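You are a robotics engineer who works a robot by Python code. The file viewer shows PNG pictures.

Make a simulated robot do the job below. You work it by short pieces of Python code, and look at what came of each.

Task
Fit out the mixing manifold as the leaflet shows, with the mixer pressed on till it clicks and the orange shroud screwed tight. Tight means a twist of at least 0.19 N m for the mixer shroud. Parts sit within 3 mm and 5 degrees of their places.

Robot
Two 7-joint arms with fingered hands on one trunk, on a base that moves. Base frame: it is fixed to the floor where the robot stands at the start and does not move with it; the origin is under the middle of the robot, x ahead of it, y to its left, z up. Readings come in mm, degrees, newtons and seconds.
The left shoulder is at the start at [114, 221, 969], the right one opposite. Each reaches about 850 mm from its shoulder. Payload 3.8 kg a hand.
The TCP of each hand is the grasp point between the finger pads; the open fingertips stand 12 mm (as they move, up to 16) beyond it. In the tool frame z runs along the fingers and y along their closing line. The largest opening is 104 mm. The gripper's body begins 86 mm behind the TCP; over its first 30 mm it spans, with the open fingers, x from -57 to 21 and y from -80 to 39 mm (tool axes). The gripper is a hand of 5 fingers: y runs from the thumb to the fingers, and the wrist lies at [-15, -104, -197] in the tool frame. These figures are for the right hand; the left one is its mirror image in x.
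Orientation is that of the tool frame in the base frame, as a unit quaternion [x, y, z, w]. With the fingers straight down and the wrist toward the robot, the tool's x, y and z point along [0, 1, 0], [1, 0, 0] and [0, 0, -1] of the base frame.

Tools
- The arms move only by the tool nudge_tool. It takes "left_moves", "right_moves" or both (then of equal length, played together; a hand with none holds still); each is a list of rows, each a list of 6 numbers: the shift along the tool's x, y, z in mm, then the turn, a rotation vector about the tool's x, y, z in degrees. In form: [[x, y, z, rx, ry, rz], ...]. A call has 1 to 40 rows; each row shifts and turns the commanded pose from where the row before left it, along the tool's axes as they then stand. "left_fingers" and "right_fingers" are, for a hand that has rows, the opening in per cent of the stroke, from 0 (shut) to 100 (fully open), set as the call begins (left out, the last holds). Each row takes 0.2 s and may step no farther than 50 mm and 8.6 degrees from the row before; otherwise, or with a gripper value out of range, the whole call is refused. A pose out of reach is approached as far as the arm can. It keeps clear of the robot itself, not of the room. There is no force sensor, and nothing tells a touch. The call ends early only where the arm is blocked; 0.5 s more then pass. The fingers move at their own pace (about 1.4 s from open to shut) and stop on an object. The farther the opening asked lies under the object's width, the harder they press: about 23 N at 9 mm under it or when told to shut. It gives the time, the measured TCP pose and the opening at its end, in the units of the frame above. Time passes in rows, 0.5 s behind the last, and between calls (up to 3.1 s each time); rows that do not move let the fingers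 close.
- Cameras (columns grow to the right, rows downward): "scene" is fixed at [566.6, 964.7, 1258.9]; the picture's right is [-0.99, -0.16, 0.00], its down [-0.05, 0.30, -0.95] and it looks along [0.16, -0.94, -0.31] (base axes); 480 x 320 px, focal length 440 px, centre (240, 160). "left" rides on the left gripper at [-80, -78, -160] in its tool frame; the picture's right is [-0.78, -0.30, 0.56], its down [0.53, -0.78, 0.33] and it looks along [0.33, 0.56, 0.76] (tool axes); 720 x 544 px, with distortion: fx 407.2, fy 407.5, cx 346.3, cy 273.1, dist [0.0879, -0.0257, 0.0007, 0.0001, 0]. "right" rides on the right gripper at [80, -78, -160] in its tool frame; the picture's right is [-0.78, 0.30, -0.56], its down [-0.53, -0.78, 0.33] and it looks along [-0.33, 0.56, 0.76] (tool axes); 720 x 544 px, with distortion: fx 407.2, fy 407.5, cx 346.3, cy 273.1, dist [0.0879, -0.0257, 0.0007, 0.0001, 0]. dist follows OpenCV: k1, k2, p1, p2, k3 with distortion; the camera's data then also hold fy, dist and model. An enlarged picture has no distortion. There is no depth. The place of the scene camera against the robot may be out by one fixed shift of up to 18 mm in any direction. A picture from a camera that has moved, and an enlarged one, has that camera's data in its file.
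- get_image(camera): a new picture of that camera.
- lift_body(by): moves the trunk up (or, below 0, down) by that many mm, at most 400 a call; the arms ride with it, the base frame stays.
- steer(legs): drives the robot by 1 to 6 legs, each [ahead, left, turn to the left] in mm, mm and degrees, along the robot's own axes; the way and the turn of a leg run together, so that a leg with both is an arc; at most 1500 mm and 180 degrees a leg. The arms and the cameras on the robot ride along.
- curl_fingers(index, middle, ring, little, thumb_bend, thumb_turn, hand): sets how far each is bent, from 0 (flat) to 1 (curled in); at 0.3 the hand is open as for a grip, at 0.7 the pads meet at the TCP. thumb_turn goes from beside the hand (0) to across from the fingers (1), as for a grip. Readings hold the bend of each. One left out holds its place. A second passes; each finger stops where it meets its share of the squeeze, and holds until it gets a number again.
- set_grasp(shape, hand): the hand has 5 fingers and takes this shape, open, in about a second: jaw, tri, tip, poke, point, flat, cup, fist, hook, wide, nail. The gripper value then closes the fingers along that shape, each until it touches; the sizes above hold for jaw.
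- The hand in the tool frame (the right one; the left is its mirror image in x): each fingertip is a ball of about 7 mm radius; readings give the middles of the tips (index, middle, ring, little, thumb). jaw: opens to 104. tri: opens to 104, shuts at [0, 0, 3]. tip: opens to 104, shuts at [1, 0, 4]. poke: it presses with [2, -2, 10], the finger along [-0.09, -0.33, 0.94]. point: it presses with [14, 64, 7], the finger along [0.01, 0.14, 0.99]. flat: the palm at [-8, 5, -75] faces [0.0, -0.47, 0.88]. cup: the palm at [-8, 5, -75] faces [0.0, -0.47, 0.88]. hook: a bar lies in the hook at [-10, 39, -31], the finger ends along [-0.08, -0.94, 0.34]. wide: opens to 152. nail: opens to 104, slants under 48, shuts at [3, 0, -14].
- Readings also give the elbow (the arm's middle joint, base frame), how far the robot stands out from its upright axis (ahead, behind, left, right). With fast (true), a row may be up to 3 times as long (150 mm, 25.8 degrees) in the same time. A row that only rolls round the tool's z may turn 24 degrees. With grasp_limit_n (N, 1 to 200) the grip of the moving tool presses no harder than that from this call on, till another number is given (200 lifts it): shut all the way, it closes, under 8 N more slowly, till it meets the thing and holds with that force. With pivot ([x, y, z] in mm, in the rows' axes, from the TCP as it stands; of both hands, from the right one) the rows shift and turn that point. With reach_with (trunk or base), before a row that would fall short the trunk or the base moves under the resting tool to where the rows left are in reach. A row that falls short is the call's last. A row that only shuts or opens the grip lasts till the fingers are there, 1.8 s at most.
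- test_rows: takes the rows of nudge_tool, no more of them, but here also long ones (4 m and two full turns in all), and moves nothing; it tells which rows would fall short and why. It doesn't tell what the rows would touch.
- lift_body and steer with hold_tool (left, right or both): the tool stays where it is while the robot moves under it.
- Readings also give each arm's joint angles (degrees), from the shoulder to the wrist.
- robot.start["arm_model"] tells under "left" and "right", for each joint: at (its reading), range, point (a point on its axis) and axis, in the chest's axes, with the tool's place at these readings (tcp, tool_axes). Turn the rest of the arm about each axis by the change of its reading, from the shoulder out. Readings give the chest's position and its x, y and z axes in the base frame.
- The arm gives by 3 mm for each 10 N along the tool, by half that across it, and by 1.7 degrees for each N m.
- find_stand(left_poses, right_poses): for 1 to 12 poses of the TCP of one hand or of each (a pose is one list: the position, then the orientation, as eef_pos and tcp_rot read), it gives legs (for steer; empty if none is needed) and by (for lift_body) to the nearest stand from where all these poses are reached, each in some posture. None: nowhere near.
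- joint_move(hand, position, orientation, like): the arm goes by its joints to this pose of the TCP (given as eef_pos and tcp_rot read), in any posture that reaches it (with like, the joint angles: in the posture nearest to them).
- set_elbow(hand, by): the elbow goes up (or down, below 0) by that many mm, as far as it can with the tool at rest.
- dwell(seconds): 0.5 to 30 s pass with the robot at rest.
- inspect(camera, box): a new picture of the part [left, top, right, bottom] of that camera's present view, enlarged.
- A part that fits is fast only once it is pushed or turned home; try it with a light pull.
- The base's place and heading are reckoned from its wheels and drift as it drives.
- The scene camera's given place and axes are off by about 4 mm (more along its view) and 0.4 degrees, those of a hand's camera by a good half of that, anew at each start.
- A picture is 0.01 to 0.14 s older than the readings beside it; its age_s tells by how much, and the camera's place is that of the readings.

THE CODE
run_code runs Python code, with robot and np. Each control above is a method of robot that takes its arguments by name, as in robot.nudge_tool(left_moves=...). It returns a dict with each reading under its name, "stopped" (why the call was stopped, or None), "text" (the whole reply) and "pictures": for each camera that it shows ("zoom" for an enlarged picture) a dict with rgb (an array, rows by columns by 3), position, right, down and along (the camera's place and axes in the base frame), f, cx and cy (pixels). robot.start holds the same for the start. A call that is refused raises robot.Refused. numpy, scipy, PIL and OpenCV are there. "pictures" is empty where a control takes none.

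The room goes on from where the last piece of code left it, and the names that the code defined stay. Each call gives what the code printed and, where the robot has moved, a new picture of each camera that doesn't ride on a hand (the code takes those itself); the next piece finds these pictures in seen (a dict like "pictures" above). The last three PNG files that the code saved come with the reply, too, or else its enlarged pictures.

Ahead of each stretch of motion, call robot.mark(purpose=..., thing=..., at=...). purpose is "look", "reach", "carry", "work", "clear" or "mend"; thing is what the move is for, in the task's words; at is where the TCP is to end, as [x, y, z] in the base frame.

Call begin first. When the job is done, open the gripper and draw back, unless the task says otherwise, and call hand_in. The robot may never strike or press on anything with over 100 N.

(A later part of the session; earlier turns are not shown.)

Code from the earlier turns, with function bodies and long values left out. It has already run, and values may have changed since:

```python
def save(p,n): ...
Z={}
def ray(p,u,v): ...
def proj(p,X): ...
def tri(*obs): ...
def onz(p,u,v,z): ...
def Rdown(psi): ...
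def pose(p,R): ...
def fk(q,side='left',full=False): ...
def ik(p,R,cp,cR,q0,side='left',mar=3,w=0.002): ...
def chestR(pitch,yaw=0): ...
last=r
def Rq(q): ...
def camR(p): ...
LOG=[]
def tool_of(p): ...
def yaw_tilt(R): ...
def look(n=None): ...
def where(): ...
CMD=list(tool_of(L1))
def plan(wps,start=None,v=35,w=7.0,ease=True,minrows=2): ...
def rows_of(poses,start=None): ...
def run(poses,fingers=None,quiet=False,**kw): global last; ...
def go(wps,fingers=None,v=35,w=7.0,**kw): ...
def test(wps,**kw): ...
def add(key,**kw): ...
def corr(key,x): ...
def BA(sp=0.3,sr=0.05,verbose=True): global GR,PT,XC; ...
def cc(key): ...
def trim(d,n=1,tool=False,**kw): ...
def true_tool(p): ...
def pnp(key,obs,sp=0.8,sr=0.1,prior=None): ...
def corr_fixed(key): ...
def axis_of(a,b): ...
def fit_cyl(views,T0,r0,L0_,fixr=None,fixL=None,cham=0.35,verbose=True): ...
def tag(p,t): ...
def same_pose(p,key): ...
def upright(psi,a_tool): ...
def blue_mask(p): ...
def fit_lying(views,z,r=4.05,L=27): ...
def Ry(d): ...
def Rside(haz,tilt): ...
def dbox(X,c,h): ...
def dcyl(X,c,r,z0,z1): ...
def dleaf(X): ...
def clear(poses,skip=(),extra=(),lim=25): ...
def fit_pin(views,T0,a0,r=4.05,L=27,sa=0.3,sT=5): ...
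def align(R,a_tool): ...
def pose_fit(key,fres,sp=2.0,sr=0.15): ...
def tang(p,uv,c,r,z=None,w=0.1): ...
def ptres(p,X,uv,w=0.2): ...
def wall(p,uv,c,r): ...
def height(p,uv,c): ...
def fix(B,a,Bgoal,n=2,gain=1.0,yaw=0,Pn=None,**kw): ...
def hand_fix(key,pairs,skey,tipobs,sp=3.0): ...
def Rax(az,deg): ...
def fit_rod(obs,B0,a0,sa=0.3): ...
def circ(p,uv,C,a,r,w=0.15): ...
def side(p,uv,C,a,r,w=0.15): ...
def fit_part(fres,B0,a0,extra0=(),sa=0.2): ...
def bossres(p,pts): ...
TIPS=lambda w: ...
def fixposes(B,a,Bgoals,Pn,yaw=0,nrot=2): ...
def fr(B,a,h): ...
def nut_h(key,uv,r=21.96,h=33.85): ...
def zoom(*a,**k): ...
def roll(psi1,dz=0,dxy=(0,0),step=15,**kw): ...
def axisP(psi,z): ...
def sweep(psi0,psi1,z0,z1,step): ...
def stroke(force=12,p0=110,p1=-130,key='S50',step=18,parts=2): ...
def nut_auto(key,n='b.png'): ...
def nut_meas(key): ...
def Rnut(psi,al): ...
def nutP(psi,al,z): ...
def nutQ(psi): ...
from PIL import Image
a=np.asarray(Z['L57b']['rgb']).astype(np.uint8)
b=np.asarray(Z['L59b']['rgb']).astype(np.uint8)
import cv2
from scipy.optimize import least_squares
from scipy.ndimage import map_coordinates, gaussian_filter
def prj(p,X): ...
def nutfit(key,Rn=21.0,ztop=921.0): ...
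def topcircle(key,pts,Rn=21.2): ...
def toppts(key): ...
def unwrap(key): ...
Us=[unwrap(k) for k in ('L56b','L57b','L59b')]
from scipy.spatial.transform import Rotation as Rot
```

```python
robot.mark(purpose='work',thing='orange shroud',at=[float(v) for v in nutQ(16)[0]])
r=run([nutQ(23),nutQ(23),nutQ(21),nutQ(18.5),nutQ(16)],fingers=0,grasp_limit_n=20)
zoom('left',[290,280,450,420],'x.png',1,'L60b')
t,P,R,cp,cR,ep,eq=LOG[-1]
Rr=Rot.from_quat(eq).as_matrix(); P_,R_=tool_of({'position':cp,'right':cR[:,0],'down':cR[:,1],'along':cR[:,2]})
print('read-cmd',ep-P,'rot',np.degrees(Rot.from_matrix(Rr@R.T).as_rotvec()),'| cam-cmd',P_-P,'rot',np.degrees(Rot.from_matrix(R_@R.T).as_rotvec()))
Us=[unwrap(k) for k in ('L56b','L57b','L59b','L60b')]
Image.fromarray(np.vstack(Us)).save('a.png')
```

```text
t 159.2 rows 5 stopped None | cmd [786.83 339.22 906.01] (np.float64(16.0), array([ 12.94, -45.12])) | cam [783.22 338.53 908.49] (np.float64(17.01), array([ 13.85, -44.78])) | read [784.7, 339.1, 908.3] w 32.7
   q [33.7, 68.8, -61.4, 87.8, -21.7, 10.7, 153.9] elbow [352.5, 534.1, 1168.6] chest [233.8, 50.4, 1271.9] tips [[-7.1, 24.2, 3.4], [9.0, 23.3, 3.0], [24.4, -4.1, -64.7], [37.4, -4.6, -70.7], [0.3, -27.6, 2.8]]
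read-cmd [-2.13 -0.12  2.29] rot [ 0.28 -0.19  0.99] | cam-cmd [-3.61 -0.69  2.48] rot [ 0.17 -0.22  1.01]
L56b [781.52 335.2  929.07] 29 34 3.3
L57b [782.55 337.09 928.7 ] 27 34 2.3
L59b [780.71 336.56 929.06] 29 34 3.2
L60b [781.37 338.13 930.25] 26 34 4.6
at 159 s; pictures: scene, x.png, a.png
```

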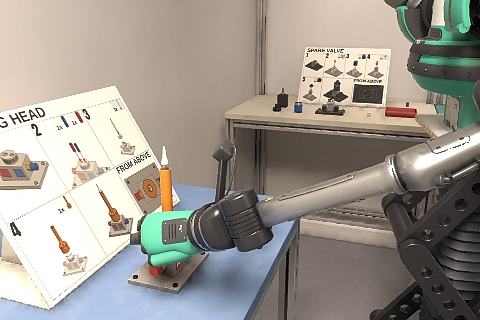

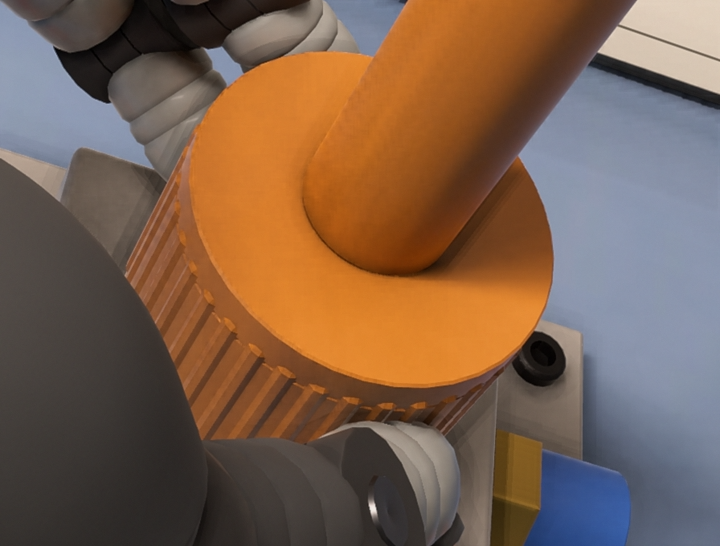

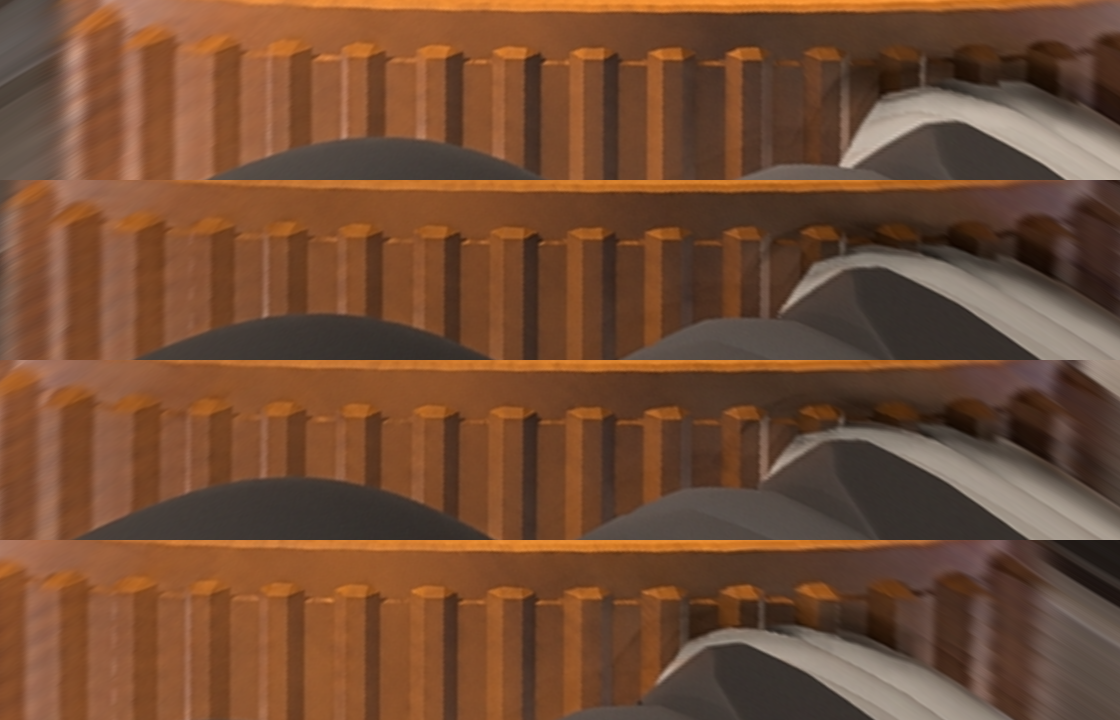

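```python
P0,R0=CMD[0].copy(),CMD[1].copy()
W=[(P0-45*R0[:,2],R0),(np.array([735,405,975.]),Rnut(14,52)),(np.array([655,420,1030.]),Rnut(10,42))]
ps=plan(W)
print(len(ps)); 
for q in ps: print(q[0])
print(test(W))
print(clear(ps))
```

```text
9
[785.65 348.46 911.65]
[780.61 366.22 924.18]
[769.55 383.95 942.11]
[750.58 398.02 961.35]
[729.62 406.78 979.55]
[707.67 413.14 996.64]
[ 683.69  417.9  1013.  ]
[ 664.39  419.77 1024.71]
[ 655.  420. 1030.]
every row is in reach
left fingertips at the last pose, as now bent (base frame): [[678.0, 415.0, 1034.0], [675.0, 428.0, 1023.0], [638.0, 480.0, 1064.0], [635.0, 492.0, 1059.0], [626.0, 412.0, 1029.0]]
None
rows 9 near: [(9.8, ('mix', 'tTip'), 0), (15.3, ('block', 'mTip'), 0), (18.2, ('mix', 'iTip'), 0), (18.4, ('boss', 'tTip'), 0), (20.4, ('mix', 'mTip'), 0), (23.1, ('block', 'tTip'), 0), (23.4, ('mix', 'tIP'), 0)]
None
at 159 s; pictures: scene
```

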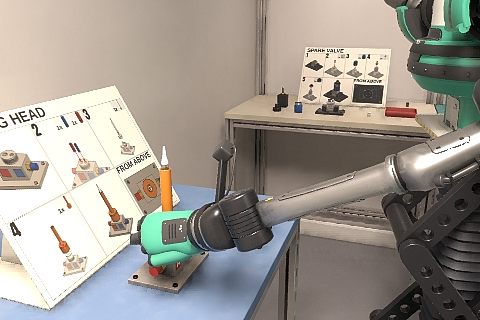

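```python
robot.mark(purpose='clear',thing='orange shroud',at=[655.0,420.0,1030.0])
r=run([(P0,R0)]*3+ps,fingers=80,grasp_limit_n=200)
zoom('scene',[100,130,240,300],'a.png',2,'S61a')
zoom('scene',[152,220,188,246],'b.png',1,'Srib2')
a=np.asarray(Z['Srib0']['rgb']).astype(np.uint8); b=np.asarray(Z['Srib2']['rgb']).astype(np.uint8)
Image.fromarray(np.vstack([a,b])).resize((a.shape[1]*2,a.shape[0]*4),Image.LANCZOS).save('b.png')
look('c.png')
```

```text
t 163.5 rows 12 stopped None | cmd [ 655.  420. 1030.] (np.float64(10.0), array([  6.66, -37.76])) | cam [ 651.41  419.32 1031.82] (np.float64(10.38), array([  7.18, -37.76])) | read [651.7, 420.8, 1032.2] w 81.7
   q [32.7, 110.6, -61.3, 115.5, -10.1, 19.0, 148.1] elbow [244.4, 553.4, 1342.3] chest [234.2, 50.7, 1271.9] tips [[-9.4, 48.0, 3.8], [9.0, 48.8, 4.0], [25.7, -7.1, -54.6], [35.2, -7.6, -62.5], [-0.4, -49.9, 2.8]]
at 164 s; pictures: scene, a.png, b.png, c.png
```

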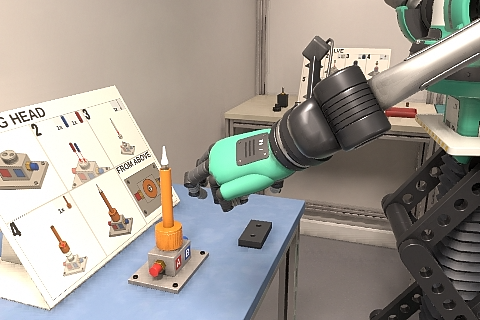

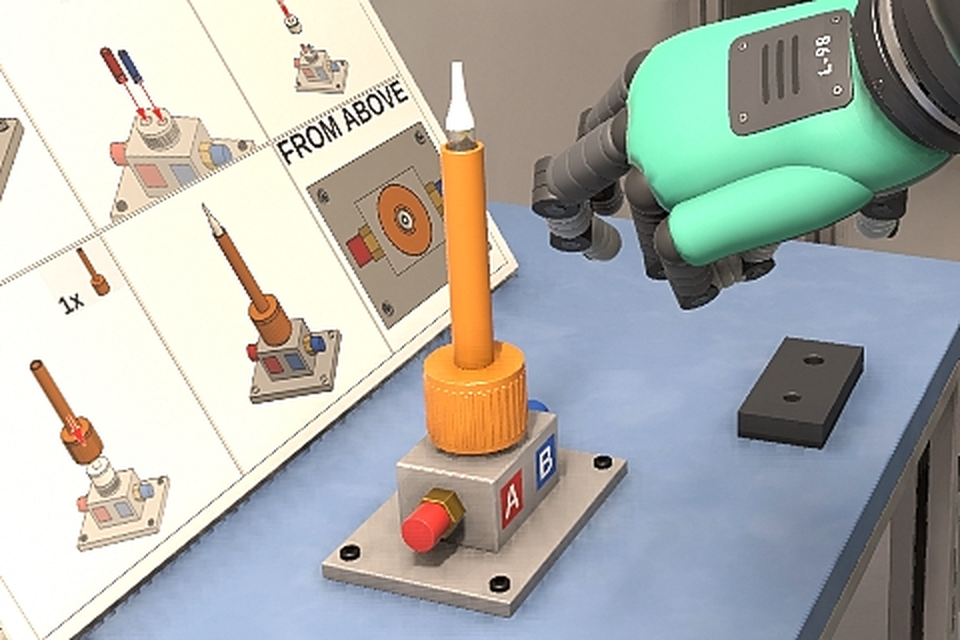

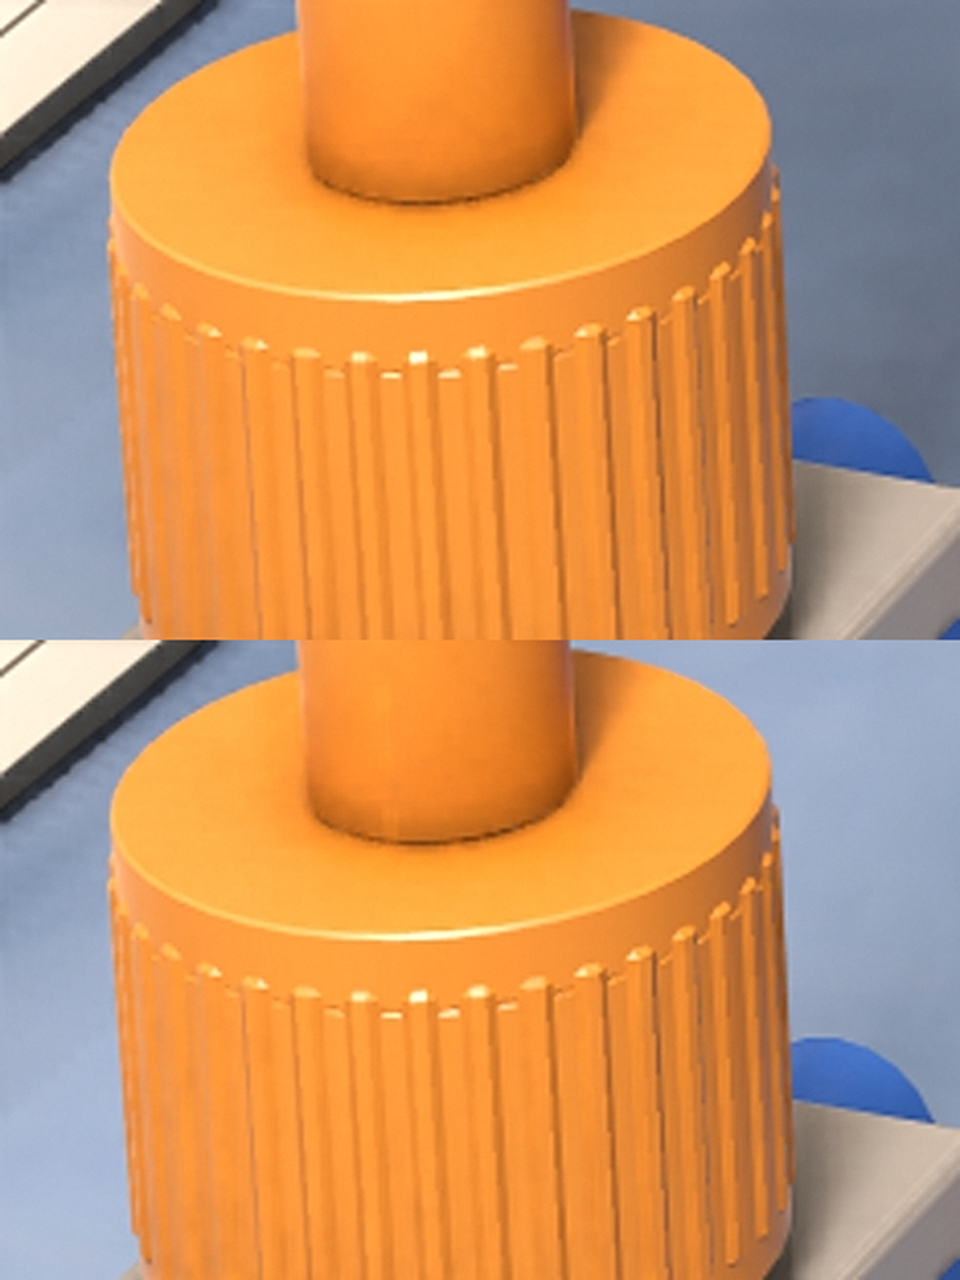

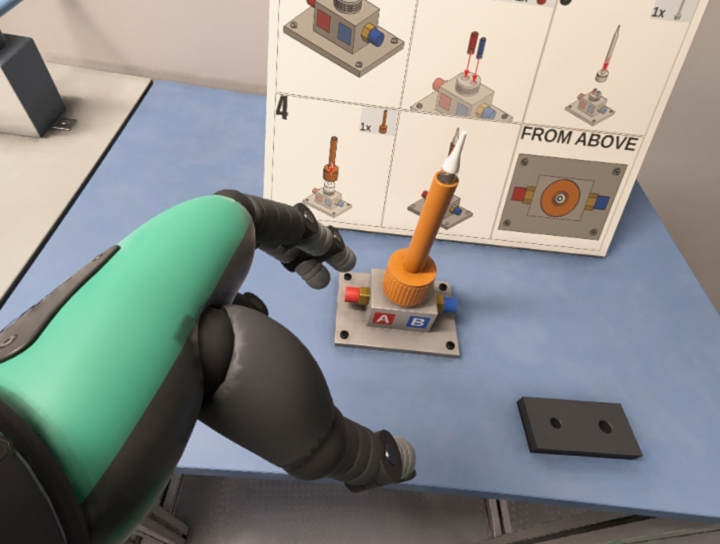

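```python
print(nut_auto('S61','x.png'))
zoom('scene',[80,180,150,250],'a.png',2,'Sleaf')
zoom('left',[330,110,500,370],'b.png',2,'L61')
zoom('scene',[137,208,203,276],'c.png',2,'S61c')
```

```text
-10.48
at 164 s; pictures: a.png, b.png, c.png
```

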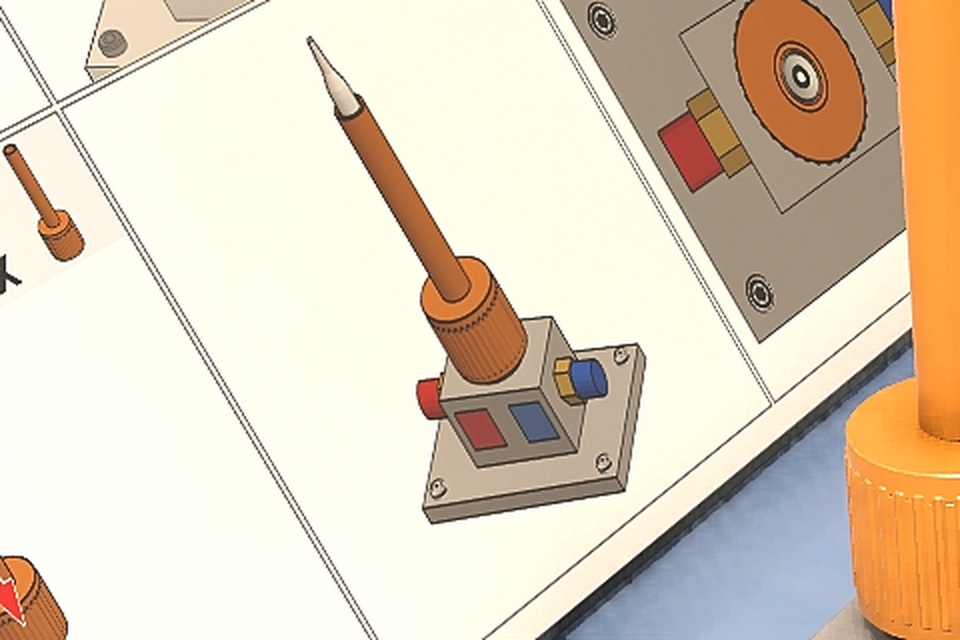

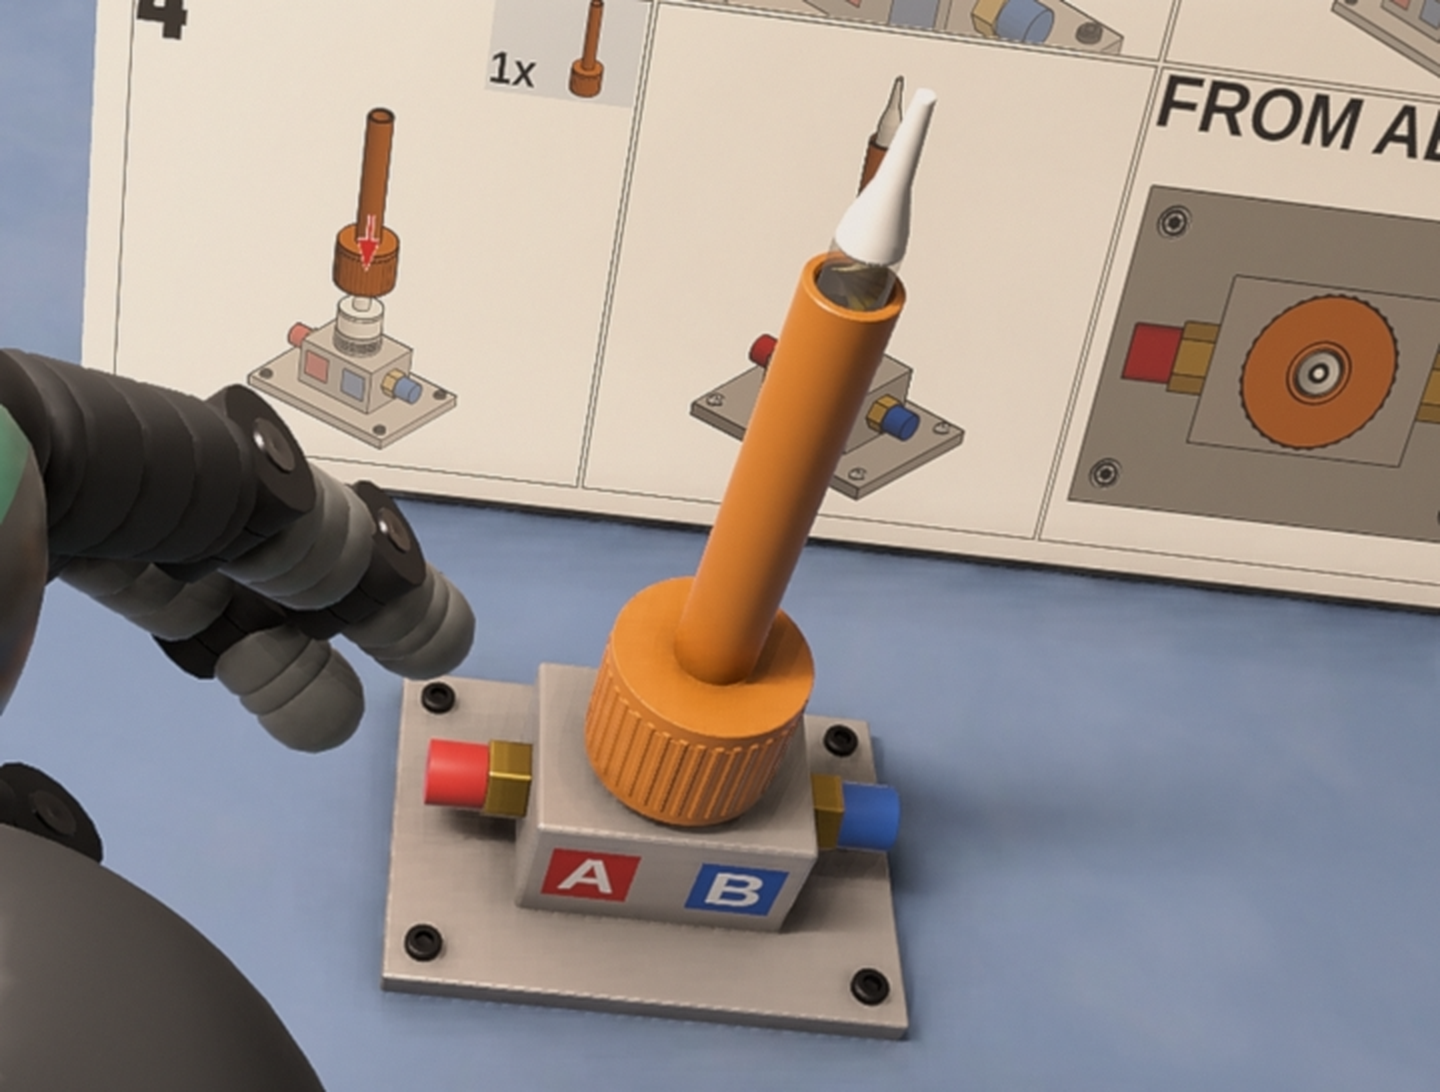

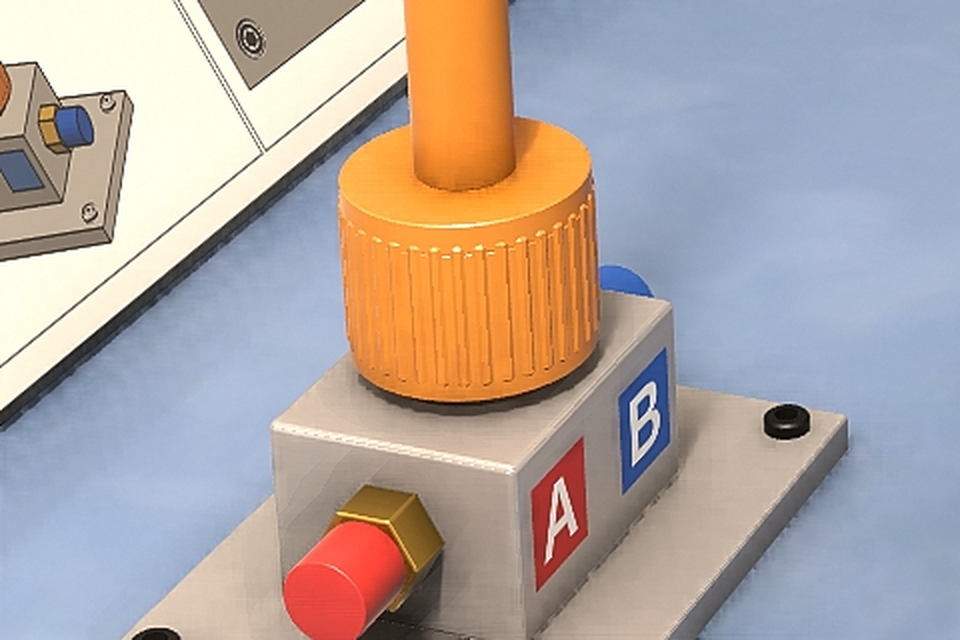

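Request:
hand_in()

```text
Handed in.
```

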